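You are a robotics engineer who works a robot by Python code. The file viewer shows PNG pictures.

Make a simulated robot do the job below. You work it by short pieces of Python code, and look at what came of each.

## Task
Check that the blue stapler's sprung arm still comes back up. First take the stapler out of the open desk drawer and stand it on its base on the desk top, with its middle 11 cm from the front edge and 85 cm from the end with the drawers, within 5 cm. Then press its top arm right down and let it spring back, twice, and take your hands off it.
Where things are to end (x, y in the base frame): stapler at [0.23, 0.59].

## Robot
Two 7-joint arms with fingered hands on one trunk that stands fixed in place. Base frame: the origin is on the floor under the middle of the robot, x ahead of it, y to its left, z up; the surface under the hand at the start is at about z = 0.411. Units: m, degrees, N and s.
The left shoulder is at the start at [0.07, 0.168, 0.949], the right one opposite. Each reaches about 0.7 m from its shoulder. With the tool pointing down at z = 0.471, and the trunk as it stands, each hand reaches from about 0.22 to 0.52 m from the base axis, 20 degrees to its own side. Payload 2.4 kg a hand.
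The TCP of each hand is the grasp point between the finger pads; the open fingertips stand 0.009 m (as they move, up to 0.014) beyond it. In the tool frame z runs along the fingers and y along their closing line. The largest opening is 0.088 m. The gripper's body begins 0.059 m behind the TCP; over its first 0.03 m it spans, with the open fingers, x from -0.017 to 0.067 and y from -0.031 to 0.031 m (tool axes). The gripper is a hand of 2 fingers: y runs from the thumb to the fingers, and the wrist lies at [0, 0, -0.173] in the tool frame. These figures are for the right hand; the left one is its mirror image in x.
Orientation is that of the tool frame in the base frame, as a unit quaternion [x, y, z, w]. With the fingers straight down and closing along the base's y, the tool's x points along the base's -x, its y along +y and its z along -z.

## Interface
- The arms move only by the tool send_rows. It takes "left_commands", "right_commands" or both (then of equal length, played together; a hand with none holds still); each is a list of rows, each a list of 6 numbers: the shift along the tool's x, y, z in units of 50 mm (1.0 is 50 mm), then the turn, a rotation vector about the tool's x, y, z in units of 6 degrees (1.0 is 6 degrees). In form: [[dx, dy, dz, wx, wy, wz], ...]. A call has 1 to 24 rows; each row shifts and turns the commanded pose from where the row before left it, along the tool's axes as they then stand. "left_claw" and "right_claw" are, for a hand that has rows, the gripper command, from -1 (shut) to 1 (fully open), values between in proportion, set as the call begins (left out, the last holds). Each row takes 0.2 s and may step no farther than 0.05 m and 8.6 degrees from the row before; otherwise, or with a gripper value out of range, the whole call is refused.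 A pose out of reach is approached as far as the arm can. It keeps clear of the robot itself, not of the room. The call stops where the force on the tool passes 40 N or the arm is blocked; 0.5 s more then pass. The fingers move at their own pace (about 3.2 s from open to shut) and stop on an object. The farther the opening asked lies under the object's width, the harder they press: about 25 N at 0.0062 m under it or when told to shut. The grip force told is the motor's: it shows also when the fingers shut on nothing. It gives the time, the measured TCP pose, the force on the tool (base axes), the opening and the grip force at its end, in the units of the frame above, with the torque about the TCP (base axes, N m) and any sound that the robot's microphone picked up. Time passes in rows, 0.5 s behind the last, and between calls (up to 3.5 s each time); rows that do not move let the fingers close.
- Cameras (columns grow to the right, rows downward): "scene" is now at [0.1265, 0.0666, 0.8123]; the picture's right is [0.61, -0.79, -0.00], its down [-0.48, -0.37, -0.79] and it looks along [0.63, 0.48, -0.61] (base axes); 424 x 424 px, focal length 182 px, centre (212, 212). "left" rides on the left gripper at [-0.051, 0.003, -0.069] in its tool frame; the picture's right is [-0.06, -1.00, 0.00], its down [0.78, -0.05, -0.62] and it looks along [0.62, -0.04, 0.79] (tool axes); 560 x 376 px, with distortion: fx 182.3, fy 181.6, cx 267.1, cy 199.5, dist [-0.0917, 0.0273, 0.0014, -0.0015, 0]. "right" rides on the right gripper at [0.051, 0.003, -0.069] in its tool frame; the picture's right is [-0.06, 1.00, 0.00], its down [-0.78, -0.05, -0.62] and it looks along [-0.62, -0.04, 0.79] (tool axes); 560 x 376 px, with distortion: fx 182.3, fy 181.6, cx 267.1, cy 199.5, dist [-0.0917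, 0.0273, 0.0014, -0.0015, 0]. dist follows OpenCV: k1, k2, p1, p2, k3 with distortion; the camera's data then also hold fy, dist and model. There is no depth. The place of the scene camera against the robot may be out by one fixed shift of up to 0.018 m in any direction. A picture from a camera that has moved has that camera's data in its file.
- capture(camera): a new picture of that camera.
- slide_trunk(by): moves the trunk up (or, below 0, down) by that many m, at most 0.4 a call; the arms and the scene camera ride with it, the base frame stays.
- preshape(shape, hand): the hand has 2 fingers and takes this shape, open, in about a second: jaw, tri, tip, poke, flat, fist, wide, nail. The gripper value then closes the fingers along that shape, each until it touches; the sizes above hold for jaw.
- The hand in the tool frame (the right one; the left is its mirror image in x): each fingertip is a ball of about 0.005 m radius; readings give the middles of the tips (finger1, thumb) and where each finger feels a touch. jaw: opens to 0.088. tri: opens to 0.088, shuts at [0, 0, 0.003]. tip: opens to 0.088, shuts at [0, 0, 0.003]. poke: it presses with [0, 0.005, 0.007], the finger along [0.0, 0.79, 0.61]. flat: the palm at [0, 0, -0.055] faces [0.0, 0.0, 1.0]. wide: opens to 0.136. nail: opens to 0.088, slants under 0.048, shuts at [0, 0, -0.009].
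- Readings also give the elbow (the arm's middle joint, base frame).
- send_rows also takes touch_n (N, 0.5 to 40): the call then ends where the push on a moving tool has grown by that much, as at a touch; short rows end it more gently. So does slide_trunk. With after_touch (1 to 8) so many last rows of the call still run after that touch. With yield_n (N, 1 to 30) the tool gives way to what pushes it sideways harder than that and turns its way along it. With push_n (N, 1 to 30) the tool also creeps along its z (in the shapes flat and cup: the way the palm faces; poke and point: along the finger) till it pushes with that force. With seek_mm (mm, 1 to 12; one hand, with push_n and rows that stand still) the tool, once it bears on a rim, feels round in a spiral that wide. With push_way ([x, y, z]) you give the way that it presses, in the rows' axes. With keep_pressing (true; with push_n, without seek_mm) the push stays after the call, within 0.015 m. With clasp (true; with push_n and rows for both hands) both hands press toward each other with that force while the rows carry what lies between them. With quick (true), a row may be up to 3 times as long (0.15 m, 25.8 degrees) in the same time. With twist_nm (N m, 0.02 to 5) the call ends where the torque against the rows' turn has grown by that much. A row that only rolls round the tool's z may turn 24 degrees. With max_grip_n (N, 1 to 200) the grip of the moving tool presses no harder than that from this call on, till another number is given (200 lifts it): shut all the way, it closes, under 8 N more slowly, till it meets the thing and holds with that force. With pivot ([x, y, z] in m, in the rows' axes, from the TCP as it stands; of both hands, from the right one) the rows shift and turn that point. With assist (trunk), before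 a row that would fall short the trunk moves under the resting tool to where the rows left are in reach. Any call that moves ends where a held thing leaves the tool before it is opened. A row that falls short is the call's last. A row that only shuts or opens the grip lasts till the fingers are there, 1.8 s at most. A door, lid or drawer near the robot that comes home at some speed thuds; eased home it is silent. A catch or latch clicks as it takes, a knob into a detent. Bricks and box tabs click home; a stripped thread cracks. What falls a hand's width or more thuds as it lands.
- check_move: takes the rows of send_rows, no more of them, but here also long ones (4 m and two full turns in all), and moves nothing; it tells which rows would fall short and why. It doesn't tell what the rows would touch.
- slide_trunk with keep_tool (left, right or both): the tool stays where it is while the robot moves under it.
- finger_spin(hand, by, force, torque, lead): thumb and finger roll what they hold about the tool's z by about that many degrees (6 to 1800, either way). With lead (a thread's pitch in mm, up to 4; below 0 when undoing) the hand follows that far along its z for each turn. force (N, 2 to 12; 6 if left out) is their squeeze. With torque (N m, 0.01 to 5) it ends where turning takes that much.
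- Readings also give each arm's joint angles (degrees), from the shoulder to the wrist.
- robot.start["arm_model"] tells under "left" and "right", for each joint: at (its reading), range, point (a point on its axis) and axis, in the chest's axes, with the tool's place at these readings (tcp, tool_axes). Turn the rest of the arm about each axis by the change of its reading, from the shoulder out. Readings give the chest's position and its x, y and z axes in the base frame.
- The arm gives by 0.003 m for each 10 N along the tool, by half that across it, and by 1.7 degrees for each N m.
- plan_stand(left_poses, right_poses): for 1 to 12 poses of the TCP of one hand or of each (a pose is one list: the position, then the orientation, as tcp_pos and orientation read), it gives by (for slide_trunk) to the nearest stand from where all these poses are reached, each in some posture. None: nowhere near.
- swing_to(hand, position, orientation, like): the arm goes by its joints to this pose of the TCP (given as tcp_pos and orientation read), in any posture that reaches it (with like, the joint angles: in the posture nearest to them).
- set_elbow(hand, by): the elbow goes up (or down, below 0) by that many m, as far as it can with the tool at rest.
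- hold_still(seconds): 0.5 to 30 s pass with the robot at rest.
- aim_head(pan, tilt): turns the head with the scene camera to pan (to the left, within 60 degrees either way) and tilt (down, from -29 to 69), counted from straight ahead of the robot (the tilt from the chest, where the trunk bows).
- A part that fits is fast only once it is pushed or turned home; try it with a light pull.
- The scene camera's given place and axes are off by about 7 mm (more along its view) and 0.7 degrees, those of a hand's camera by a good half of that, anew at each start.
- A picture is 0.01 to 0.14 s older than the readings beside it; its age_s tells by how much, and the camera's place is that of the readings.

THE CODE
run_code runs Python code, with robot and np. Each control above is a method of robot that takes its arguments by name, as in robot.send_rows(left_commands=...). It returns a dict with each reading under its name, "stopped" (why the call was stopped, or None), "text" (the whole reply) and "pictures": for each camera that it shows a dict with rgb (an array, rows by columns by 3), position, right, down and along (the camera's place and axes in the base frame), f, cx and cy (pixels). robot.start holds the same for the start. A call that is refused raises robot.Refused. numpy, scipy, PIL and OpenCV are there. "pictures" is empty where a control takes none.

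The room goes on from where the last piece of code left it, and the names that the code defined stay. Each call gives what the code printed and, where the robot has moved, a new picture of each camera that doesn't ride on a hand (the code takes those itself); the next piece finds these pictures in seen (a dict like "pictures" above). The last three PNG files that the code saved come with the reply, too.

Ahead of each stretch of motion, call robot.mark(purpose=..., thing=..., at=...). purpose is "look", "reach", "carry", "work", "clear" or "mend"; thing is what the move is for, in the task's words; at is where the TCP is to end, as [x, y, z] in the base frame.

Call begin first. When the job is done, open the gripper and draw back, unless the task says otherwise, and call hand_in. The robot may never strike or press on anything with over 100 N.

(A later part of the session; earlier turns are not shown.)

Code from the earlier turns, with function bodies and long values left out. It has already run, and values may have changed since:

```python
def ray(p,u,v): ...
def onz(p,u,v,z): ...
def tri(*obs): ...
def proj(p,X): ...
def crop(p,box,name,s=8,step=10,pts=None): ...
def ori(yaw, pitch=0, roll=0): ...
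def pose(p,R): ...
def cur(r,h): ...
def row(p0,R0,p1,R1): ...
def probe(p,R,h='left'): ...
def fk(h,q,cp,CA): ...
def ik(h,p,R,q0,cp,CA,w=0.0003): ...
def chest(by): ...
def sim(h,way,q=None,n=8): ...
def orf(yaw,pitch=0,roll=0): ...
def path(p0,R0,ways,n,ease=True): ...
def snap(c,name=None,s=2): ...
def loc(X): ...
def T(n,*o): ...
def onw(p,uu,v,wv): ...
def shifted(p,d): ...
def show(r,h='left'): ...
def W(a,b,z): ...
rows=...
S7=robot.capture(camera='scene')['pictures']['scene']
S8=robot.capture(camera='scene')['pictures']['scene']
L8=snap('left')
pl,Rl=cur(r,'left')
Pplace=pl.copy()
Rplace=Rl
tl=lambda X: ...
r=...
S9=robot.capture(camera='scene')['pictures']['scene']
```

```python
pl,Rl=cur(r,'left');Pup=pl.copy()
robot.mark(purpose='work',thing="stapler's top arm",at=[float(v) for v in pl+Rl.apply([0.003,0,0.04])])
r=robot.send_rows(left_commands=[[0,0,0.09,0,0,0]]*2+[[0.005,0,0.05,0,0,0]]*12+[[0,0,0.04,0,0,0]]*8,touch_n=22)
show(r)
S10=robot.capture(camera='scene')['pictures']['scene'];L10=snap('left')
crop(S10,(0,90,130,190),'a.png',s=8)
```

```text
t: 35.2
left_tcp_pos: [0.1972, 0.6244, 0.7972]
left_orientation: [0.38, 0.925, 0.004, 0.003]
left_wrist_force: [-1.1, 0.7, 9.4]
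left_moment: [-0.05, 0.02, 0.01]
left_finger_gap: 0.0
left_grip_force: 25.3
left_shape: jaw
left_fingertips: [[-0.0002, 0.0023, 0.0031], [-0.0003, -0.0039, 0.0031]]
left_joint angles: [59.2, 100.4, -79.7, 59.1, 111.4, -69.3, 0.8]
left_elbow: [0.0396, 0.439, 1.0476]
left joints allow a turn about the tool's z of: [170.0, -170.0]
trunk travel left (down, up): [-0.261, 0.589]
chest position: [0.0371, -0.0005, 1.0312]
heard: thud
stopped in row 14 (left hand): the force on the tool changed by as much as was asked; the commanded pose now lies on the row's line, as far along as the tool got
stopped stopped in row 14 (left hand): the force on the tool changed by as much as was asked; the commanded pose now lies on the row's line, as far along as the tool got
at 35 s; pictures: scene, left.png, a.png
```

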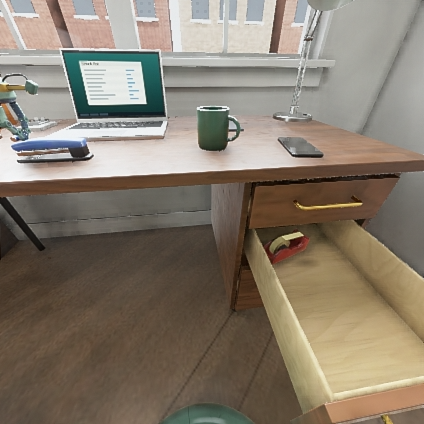

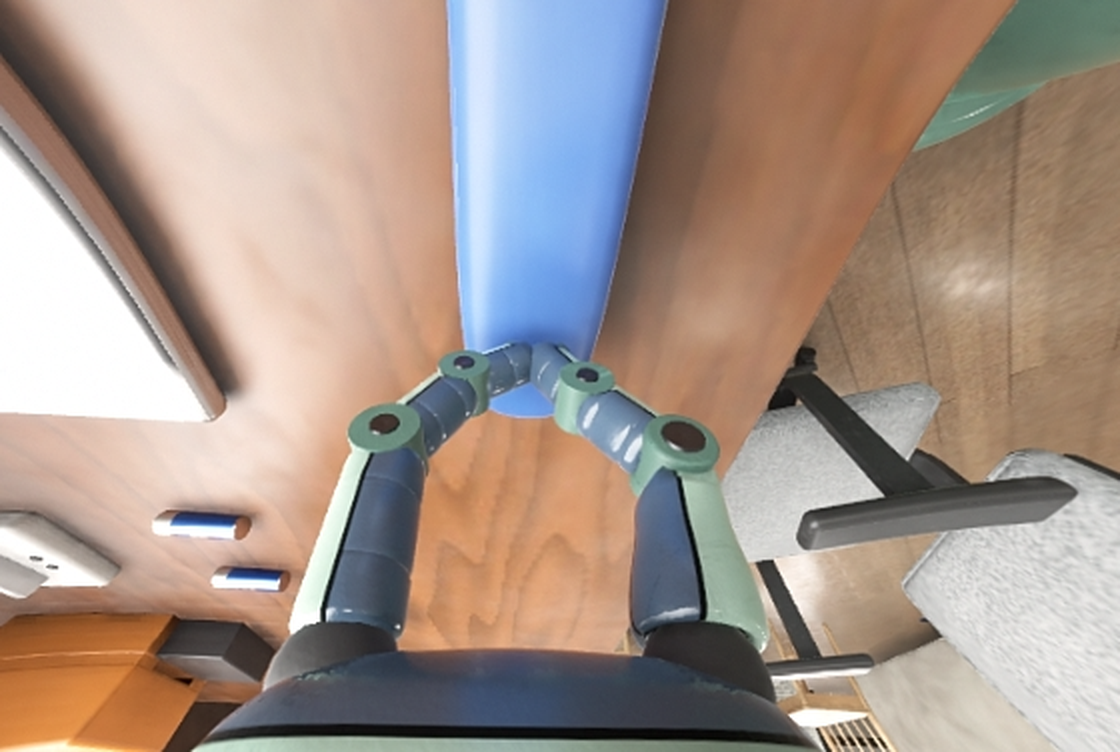

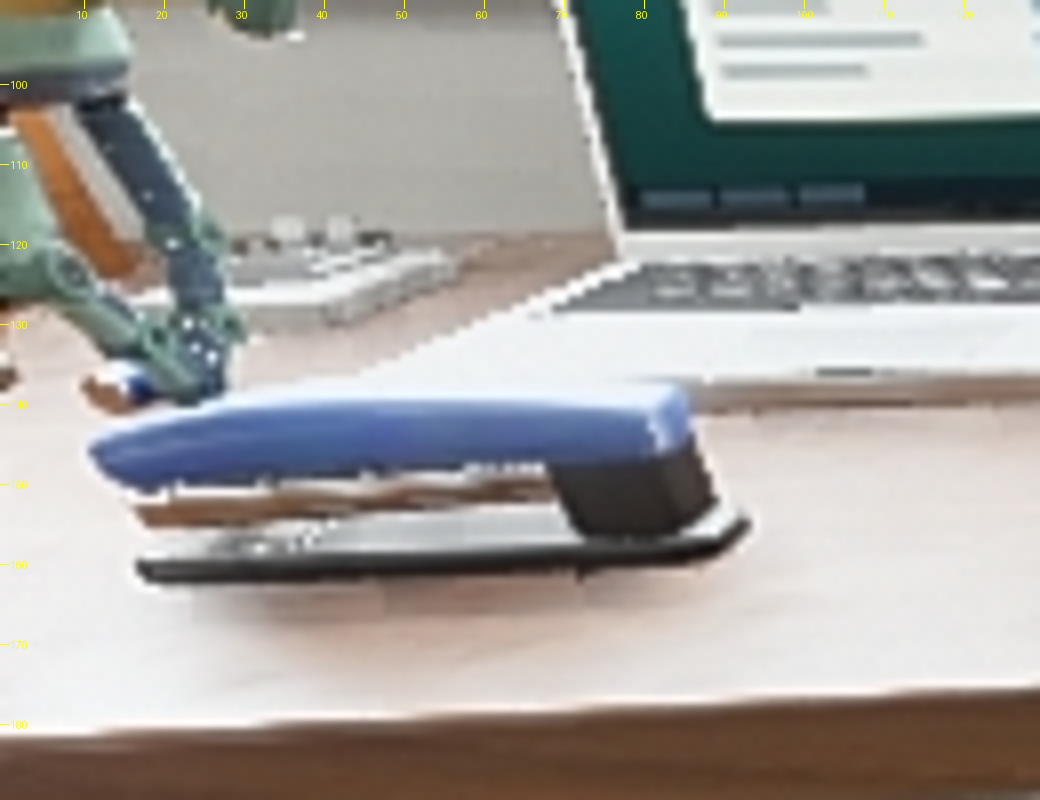

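```python
r=robot.send_rows(left_commands=[[0,0,0.045,0,0,0]]*4+[[0]*6]*2)
show(r)
S11=robot.capture(camera='scene')['pictures']['scene'];L11=snap('left')
crop(S11,(0,90,130,190),'a.png',s=8)
```

```text
t: 36.9
left_tcp_pos: [0.1977, 0.6237, 0.7938]
left_orientation: [0.381, 0.925, 0.004, 0.002]
left_wrist_force: [-0.1, 4.5, 21.6]
left_mean force: [-0.01, 4.17, 24.33]
left_moment: [-0.04, 0.02, 0.01]
left_finger_gap: 0.0072
left_grip_force: 25.5
left_shape: jaw
left_fingertips: [[0.0, 0.0022, 0.0001], [-0.0005, -0.0029, -0.0007]]
left_joint angles: [59.0, 99.6, -80.2, 58.2, 111.7, -68.8, 0.3]
left_elbow: [0.0416, 0.439, 1.0454]
left joints allow a turn about the tool's z of: [170.0, -170.0]
trunk travel left (down, up): [-0.261, 0.589]
chest position: [0.0376, -0.0025, 1.0322]
stopped None
at 37 s; pictures: scene, left.png, a.png
```

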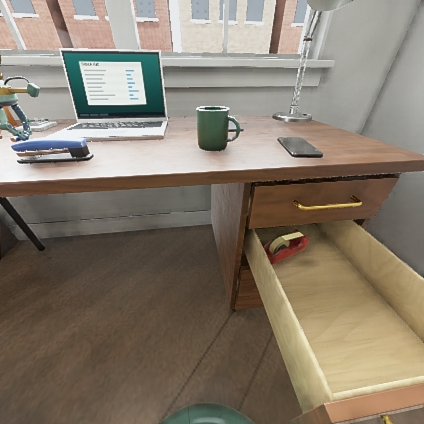

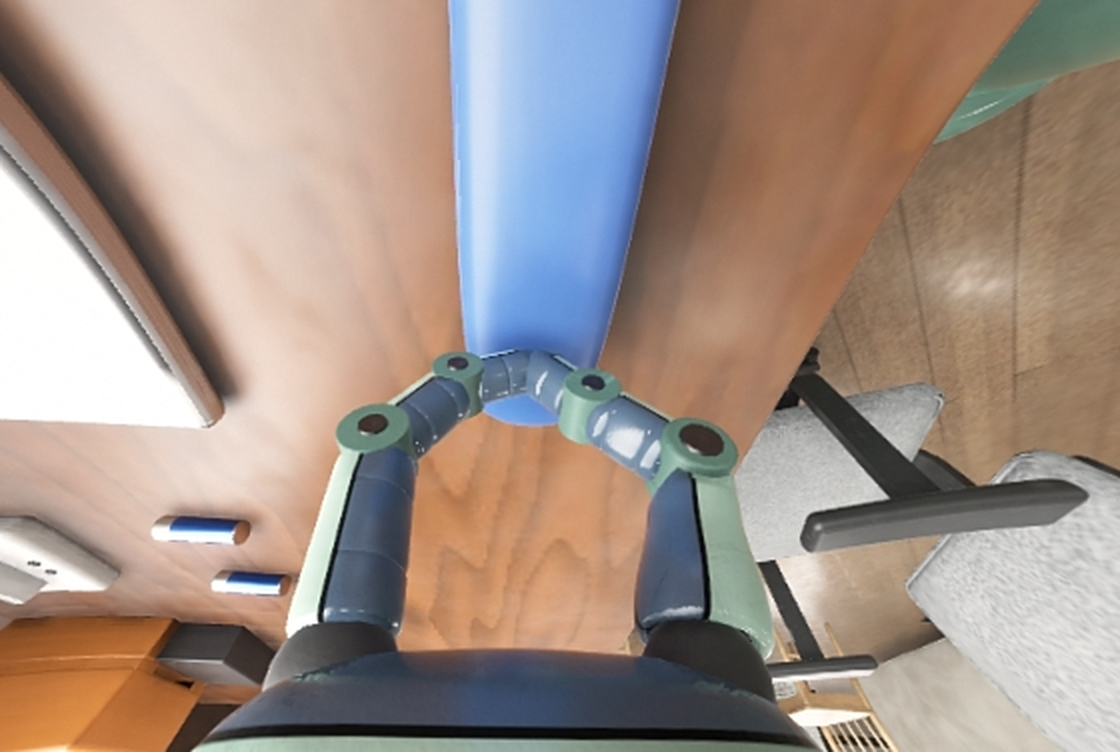

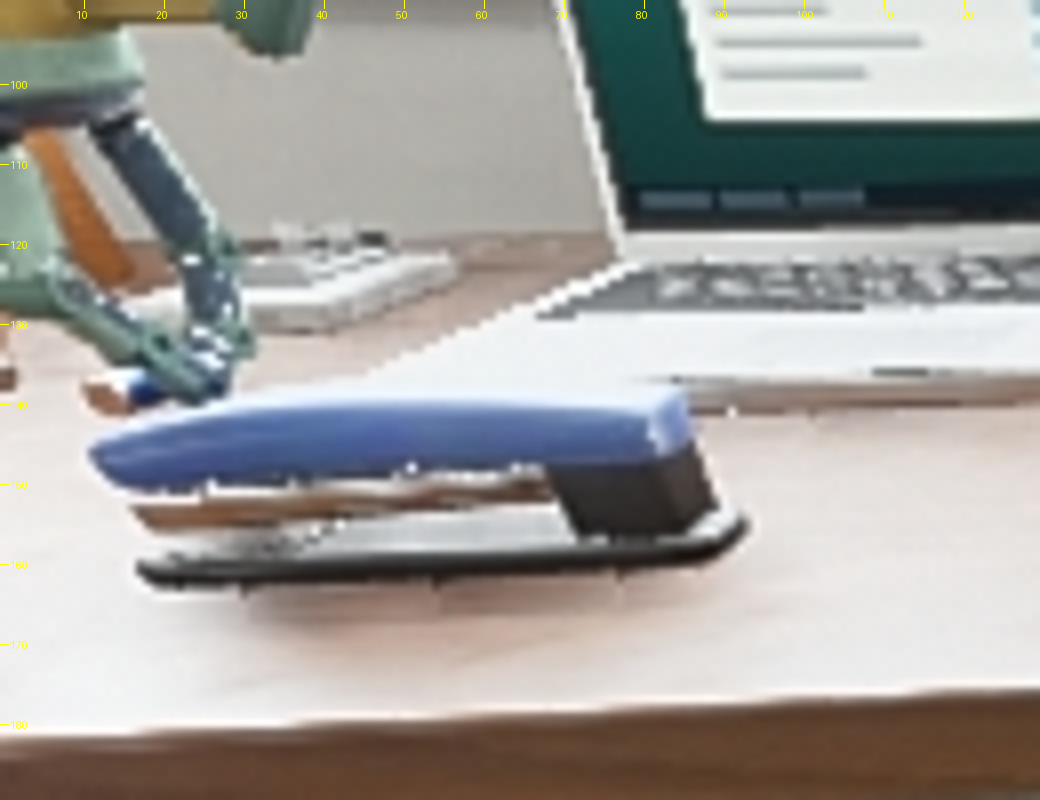

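```python
robot.mark(purpose='work',thing="stapler's top arm",at=[float(v) for v in Pup])
r=robot.send_rows(left_commands=[[-0.008,0,-a,0,0,0] for a in (0.1,0.13,0.13,0.13,0.12,0.08)])
show(r)
S12=robot.capture(camera='scene')['pictures']['scene'];L12=snap('left')
crop(S12,(0,90,130,190),'a.png',s=8)
```

```text
t: 38.3
left_tcp_pos: [0.1974, 0.6231, 0.8033]
left_orientation: [0.382, 0.924, 0.001, 0.002]
left_wrist_force: [1.4, 0.8, 3.2]
left_moment: [0.02, -0.03, 0.01]
left_finger_gap: 0.0
left_grip_force: 2.4
left_shape: jaw
left_fingertips: [[0.0005, 0.0039, 0.0038], [-0.0009, -0.0042, 0.0017]]
left_touch: [[-0.0018, 0.0018, 0.0075], -]
left_joint angles: [59.1, 101.1, -78.5, 60.2, 110.5, -70.4, 1.3]
left_elbow: [0.042, 0.4376, 1.0497]
left joints allow a turn about the tool's z of: [170.0, -170.0]
trunk travel left (down, up): [-0.261, 0.589]
chest position: [0.0369, 0.0, 1.0327]
stopped in row 3 (left hand): the held thing left the tool; the commanded pose is now the measured one
stopped stopped in row 3 (left hand): the held thing left the tool; the commanded pose is now the measured one
at 38 s; pictures: scene, left.png, a.png
```

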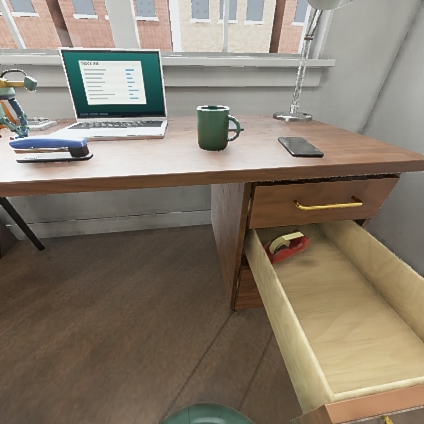

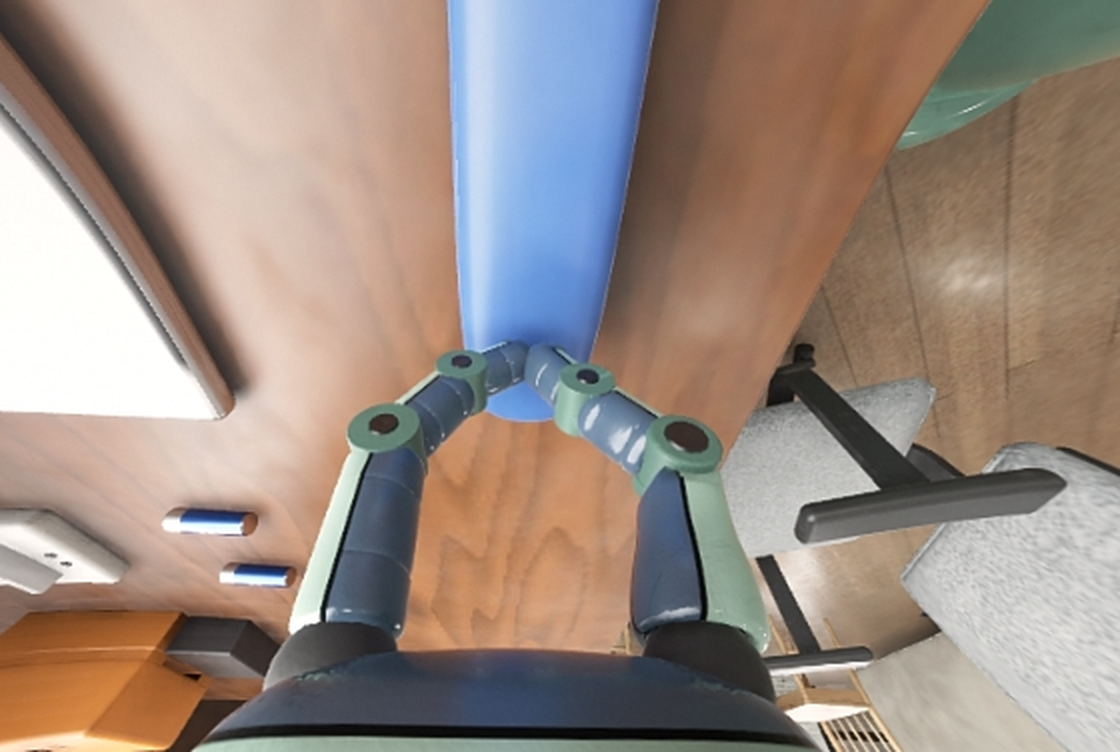

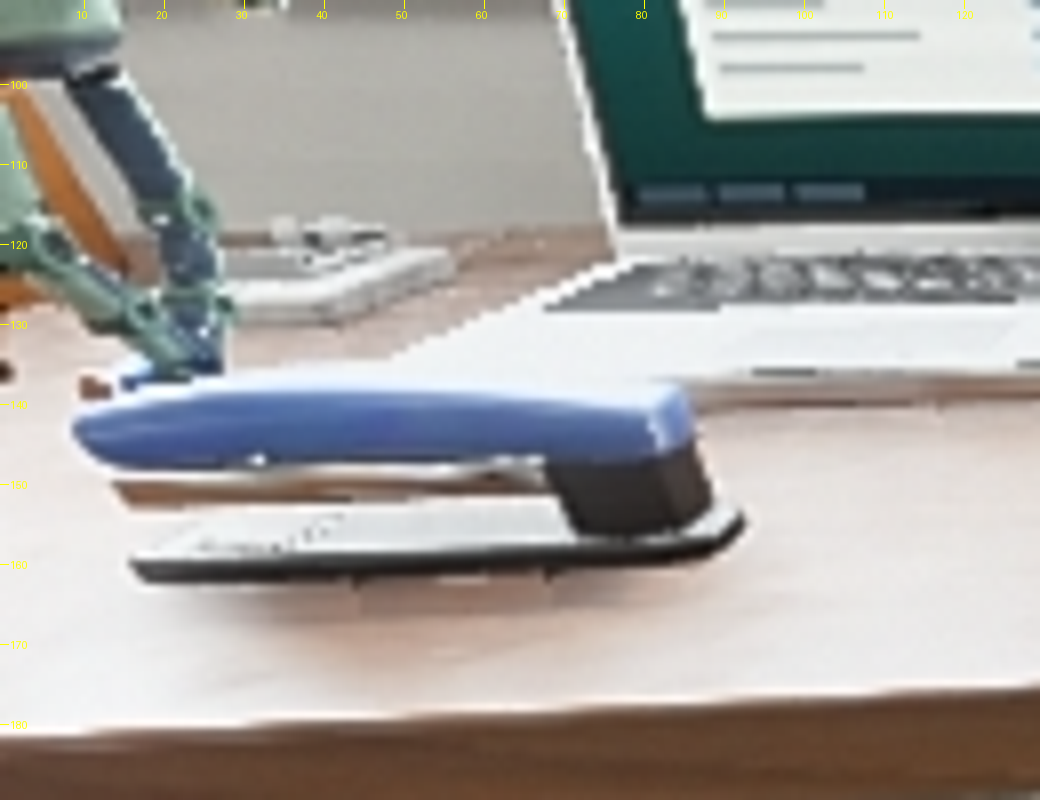

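```python
pl,Rl=cur(r,'left')
r=robot.send_rows(left_commands=path(pl,Rl,[(Pup,Rl)],4))
show(r)
S12=robot.capture(camera='scene')['pictures']['scene'];L12=snap('left')
crop(S12,(0,90,130,190),'a.png',s=8)
```

```text
t: 39.5
left_tcp_pos: [0.1959, 0.621, 0.8189]
left_orientation: [0.382, 0.924, 0.001, 0.002]
left_wrist_force: [0.4, -0.5, 0.9]
left_moment: [0.0, -0.01, 0.0]
left_finger_gap: 0.0001
left_grip_force: 3.1
left_shape: jaw
left_fingertips: [[-0.0005, 0.0032, 0.0035], [-0.0002, -0.0045, 0.0012]]
left_joint angles: [59.5, 102.5, -75.7, 61.2, 109.0, -73.3, 1.9]
left_elbow: [0.0338, 0.4394, 1.0528]
left joints allow a turn about the tool's z of: [170.0, -170.0]
trunk travel left (down, up): [-0.261, 0.589]
chest position: [0.0368, 0.0003, 1.0327]
stopped None
at 39 s; pictures: scene, left.png, a.png
```

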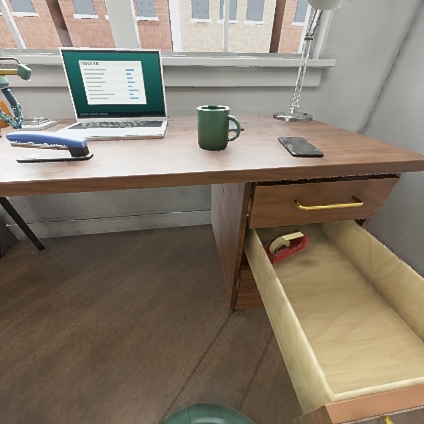

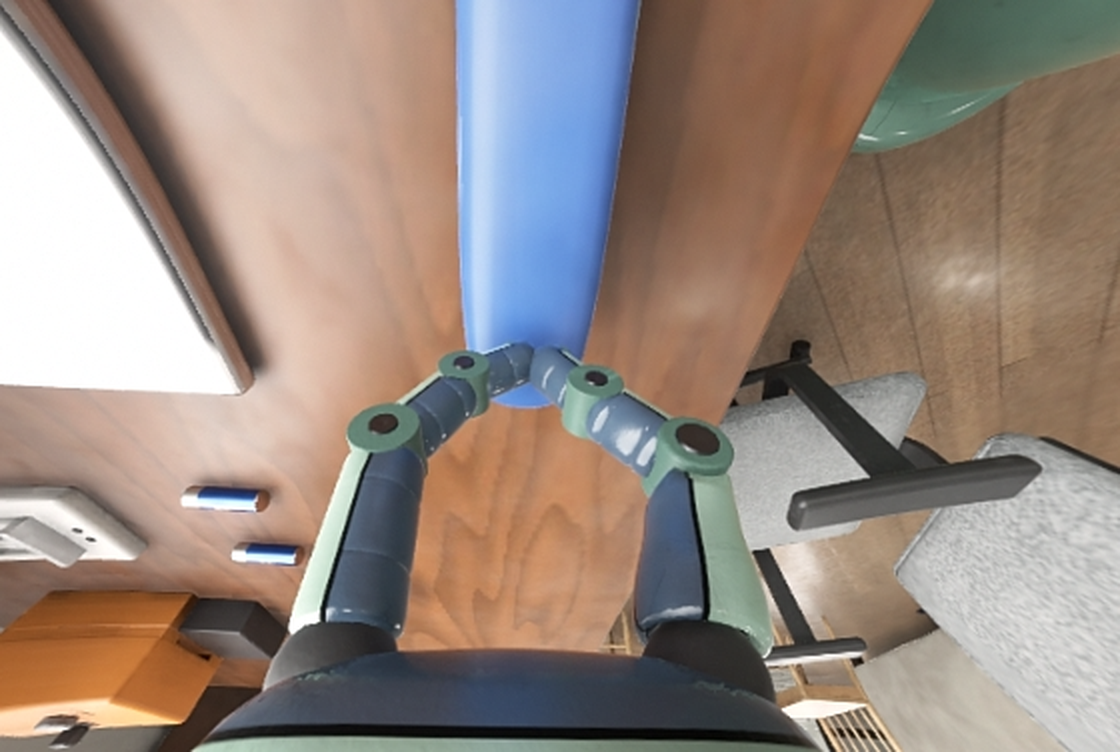

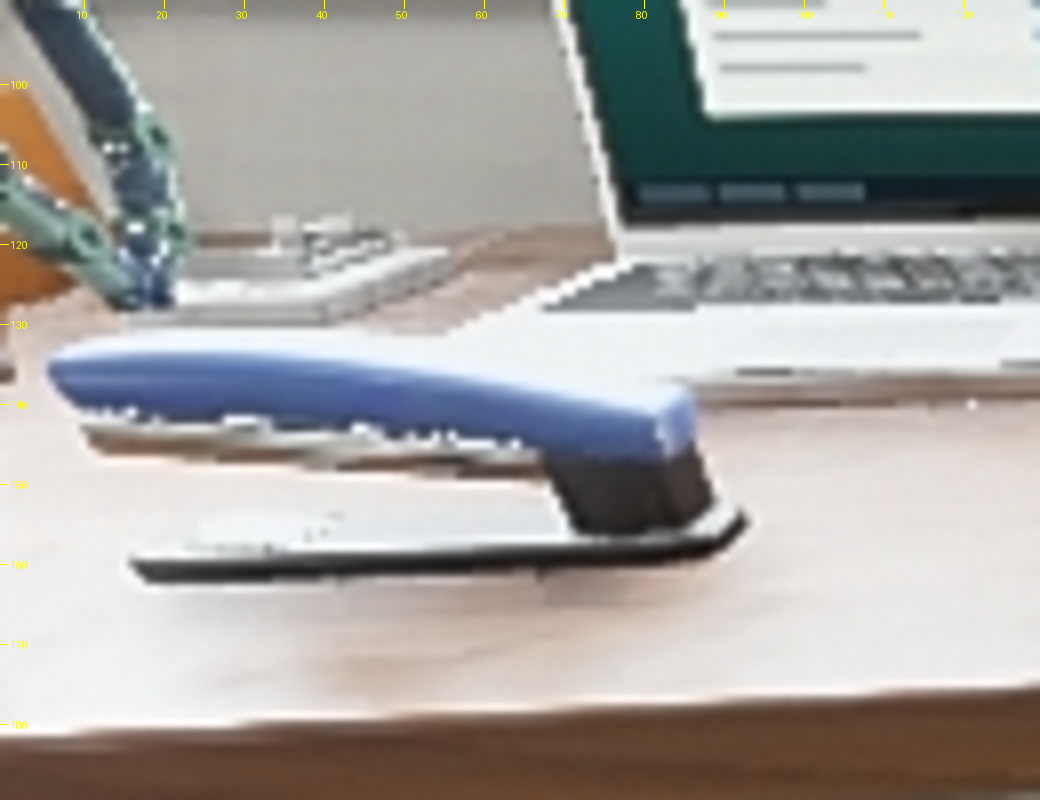

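```python
pl,Rl=cur(r,'left')
robot.mark(purpose='work',thing="stapler's top arm",at=[0.196,0.624,0.796])
r=robot.send_rows(left_commands=[[0.005,0,a,0,0,0] for a in (0.1,0.12,0.11,0.09,0.06,0.05,0.045,0.045)]+[[0]*6]*2)
show(r)
S13=robot.capture(camera='scene')['pictures']['scene']
crop(S13,(0,90,130,190),'a.png',s=8)
```

```text
t: 41.6
left_tcp_pos: [0.1933, 0.6241, 0.7944]
left_orientation: [0.383, 0.924, 0.002, 0.002]
left_wrist_force: [-1.5, -0.3, 12.7]
left_mean force: [-1.17, -0.35, 13.62]
left_moment: [-0.02, -0.02, -0.01]
left_finger_gap: 0.0038
left_grip_force: 25.3
left_shape: jaw
left_fingertips: [[0.0002, 0.0012, 0.0009], [-0.0001, -0.0025, -0.0001]]
left_joint angles: [58.5, 100.0, -80.0, 58.4, 112.0, -68.9, 0.0]
left_elbow: [0.0396, 0.4376, 1.0482]
left joints allow a turn about the tool's z of: [170.0, -170.0]
trunk travel left (down, up): [-0.261, 0.589]
chest position: [0.0362, -0.0011, 1.0324]
heard: thud
stopped None
at 42 s; pictures: scene, a.png
```

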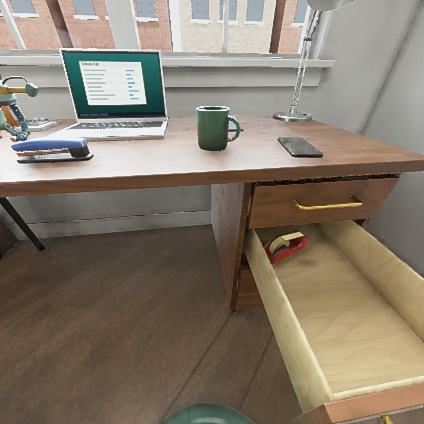

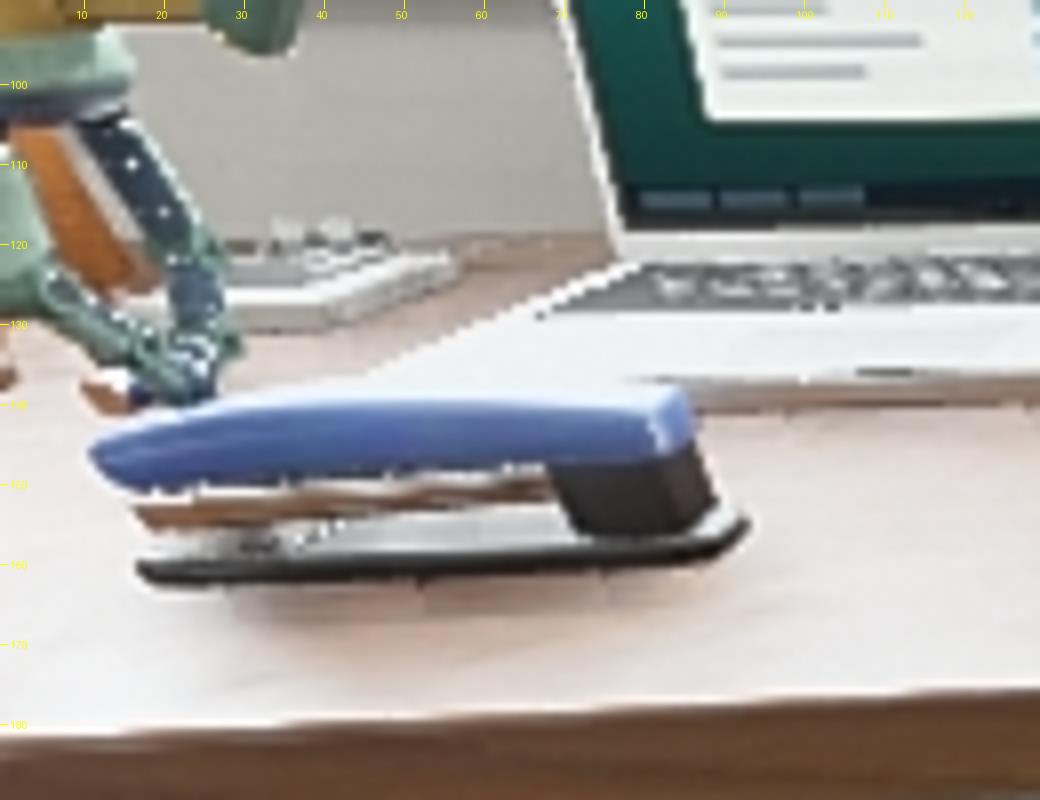

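```python
robot.mark(purpose='clear',thing='blue stapler',at=[0.21,0.53,0.93])
r=robot.send_rows(left_commands=[[-0.006,0,-a,0,0,0] for a in (0.1,0.12,0.12,0.12,0.14,0.2)])
show(r)
pl,Rl=cur(r,'left')
if pl[2]<0.82:
    r=robot.send_rows(left_commands=path(pl,Rl,[([pl[0],pl[1],0.828],Rl)],4));show(r)
    pl,Rl=cur(r,'left')
r=robot.send_rows(left_commands=path(pl,Rl,[(pl+[0,-0.008,0.035],Rl),([0.21,0.53,0.93],Rl)],12),left_claw=1)
show(r)
S14=robot.capture(camera='scene')['pictures']['scene'];L14=snap('left')
crop(S14,(0,90,130,190),'a.png',s=8)
R14=snap('right')
```

```text
t: 42.5
left_tcp_pos: [0.1956, 0.623, 0.8038]
left_orientation: [0.382, 0.924, 0.001, 0.002]
left_wrist_force: [0.7, 0.5, 2.5]
left_moment: [-0.01, -0.01, -0.01]
left_finger_gap: 0.0
left_grip_force: 24.5
left_shape: jaw
left_fingertips: [[0.0002, 0.0018, 0.0032], [-0.0003, -0.0004, -0.0013]]
left_joint angles: [58.7, 101.0, -78.2, 59.5, 110.8, -70.6, 0.7]
left_elbow: [0.0399, 0.4384, 1.0512]
left joints allow a turn about the tool's z of: [170.0, -170.0]
trunk travel left (down, up): [-0.261, 0.589]
chest position: [0.0374, 0.0, 1.0311]
stopped in row 3 (left hand): the held thing left the tool; the commanded pose is now the measured one
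stopped stopped in row 3 (left hand): the held thing left the tool; the commanded pose is now the measured one
t: 43.7
left_tcp_pos: [0.1953, 0.6244, 0.8264]
left_orientation: [0.382, 0.924, 0.001, 0.002]
left_wrist_force: [-0.5, 0.0, 0.0]
left_moment: [0.05, -0.03, -0.02]
left_finger_gap: 0.0032
left_grip_force: 2.5
left_shape: jaw
left_fingertips: [[0.0002, 0.0018, 0.0032], [-0.0002, -0.0059, -0.0002]]
left_joint angles: [59.2, 102.8, -74.1, 60.7, 108.5, -74.7, 1.6]
left_elbow: [0.0321, 0.4385, 1.0566]
left joints allow a turn about the tool's z of: [170.0, -170.0]
trunk travel left (down, up): [-0.261, 0.589]
chest position: [0.0374, 0.0004, 1.0311]
stopped None
t: 46.7
left_tcp_pos: [0.2098, 0.5301, 0.9318]
left_orientation: [0.382, 0.924, 0.001, 0.002]
left_wrist_force: [-0.2, 0.3, -1.0]
left_moment: [0.0, 0.02, 0.0]
left_finger_gap: 0.0877
left_grip_force: 0.0
left_shape: jaw
left_fingertips: [[0.0, 0.0494, 0.0043], [-0.0001, -0.0492, 0.0025]]
left_joint angles: [60.4, 117.4, -56.8, 92.6, 106.3, -87.8, 24.9]
left_elbow: [-0.0172, 0.4221, 1.1028]
left joints allow a turn about the tool's z of: [200.0, -180.0]
trunk travel left (down, up): [-0.261, 0.589]
chest position: [0.0372, 0.0002, 1.0311]
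stopped None
at 47 s; pictures: scene, left.png, a.png, right.png
```

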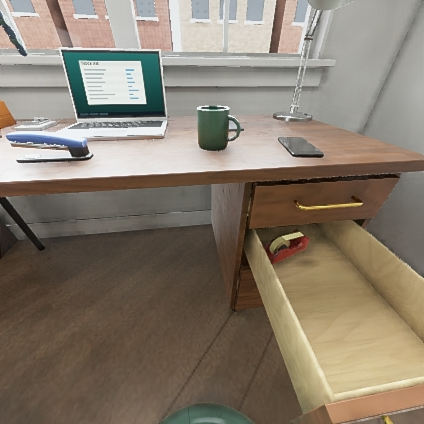

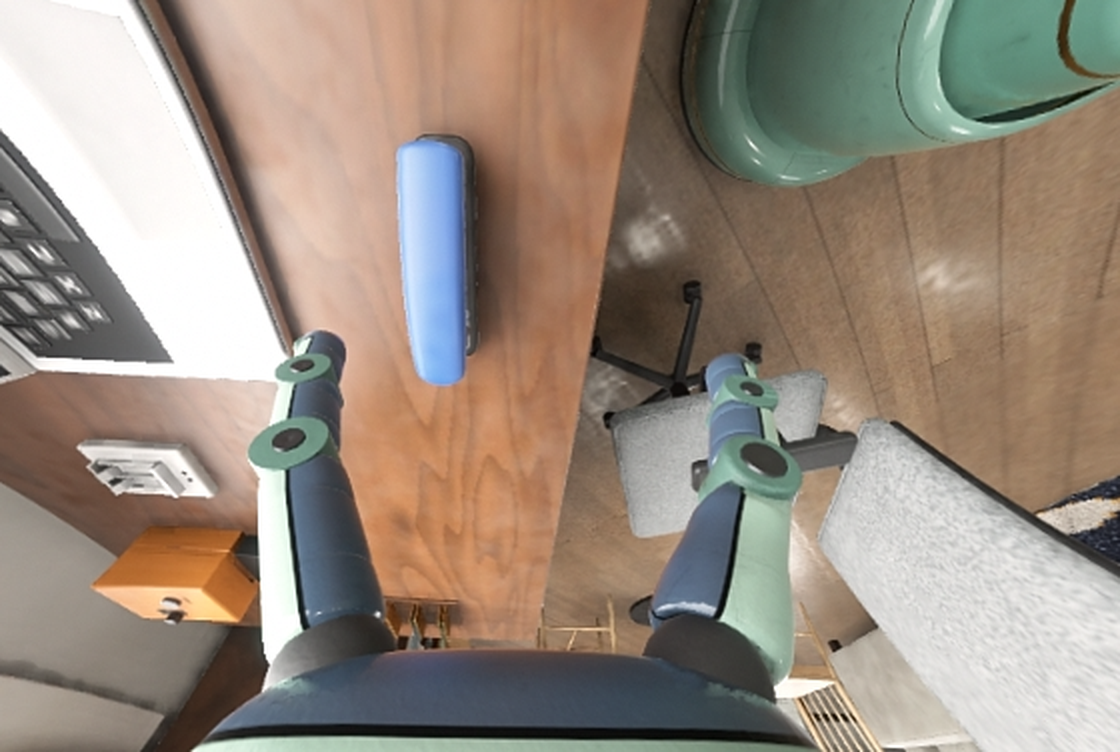

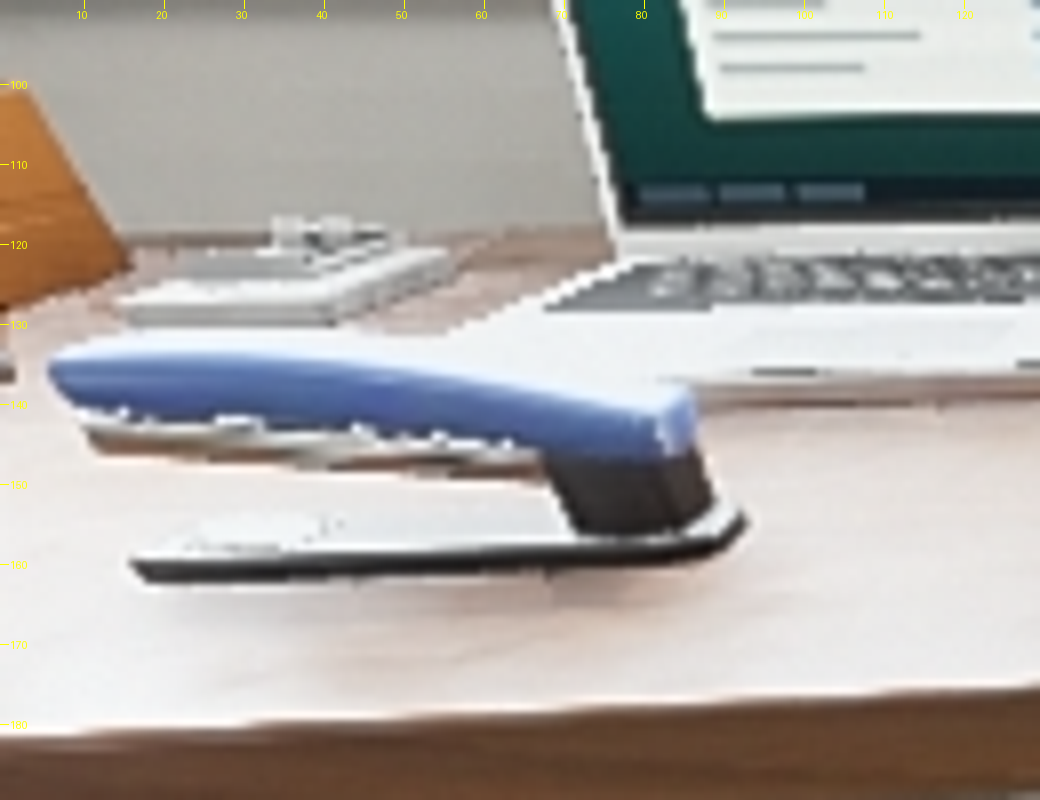

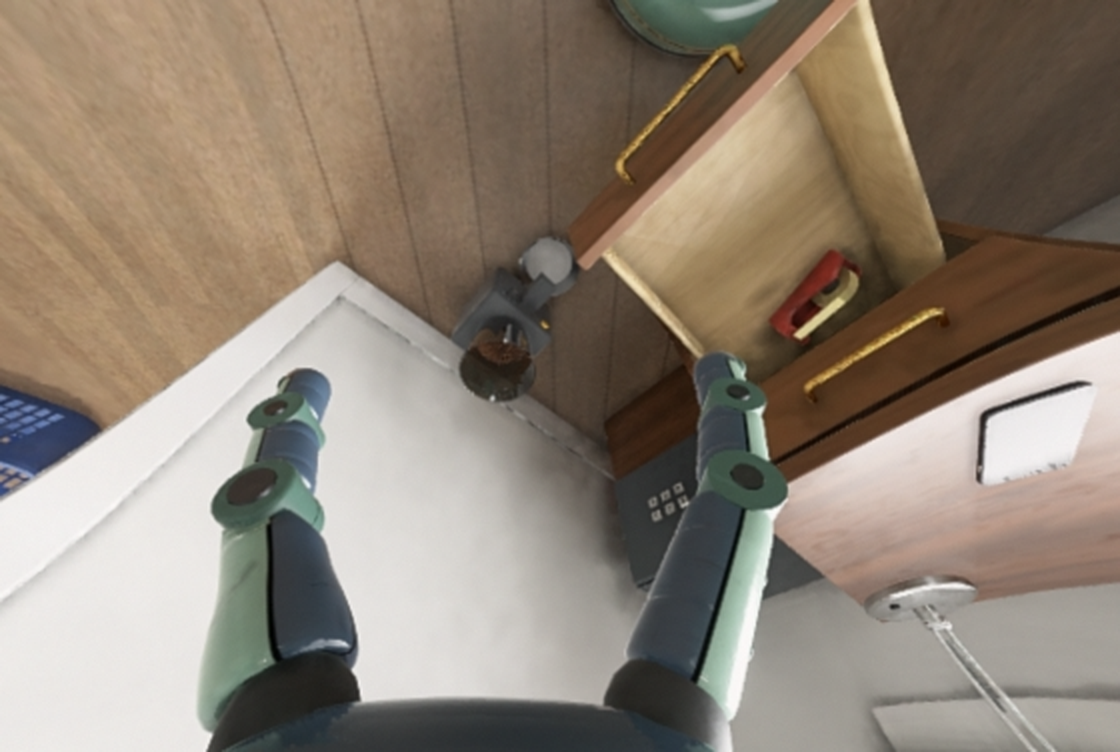

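```python
a=onz(L14,214,70,0.743+0.037);b=onz(L14,220,192.5,0.743+0.052);m=(a+b)/2
e=onz(L14,300,140,0.743)
print(m,'from front edge',(m[:2].sum()-e[:2].sum())/2**.5,'from drawer end',((m[1]-m[0])-(-0.098-0.752))/2**.5)
```

```text
[0.23089752 0.59132297 0.7875    ] from front edge 0.10752221436972269 from drawer end 0.8559000459637042
at 47 s; pictures: none, as the robot has not moved
```

Request:
hand_in()

```text
Handed in.
```

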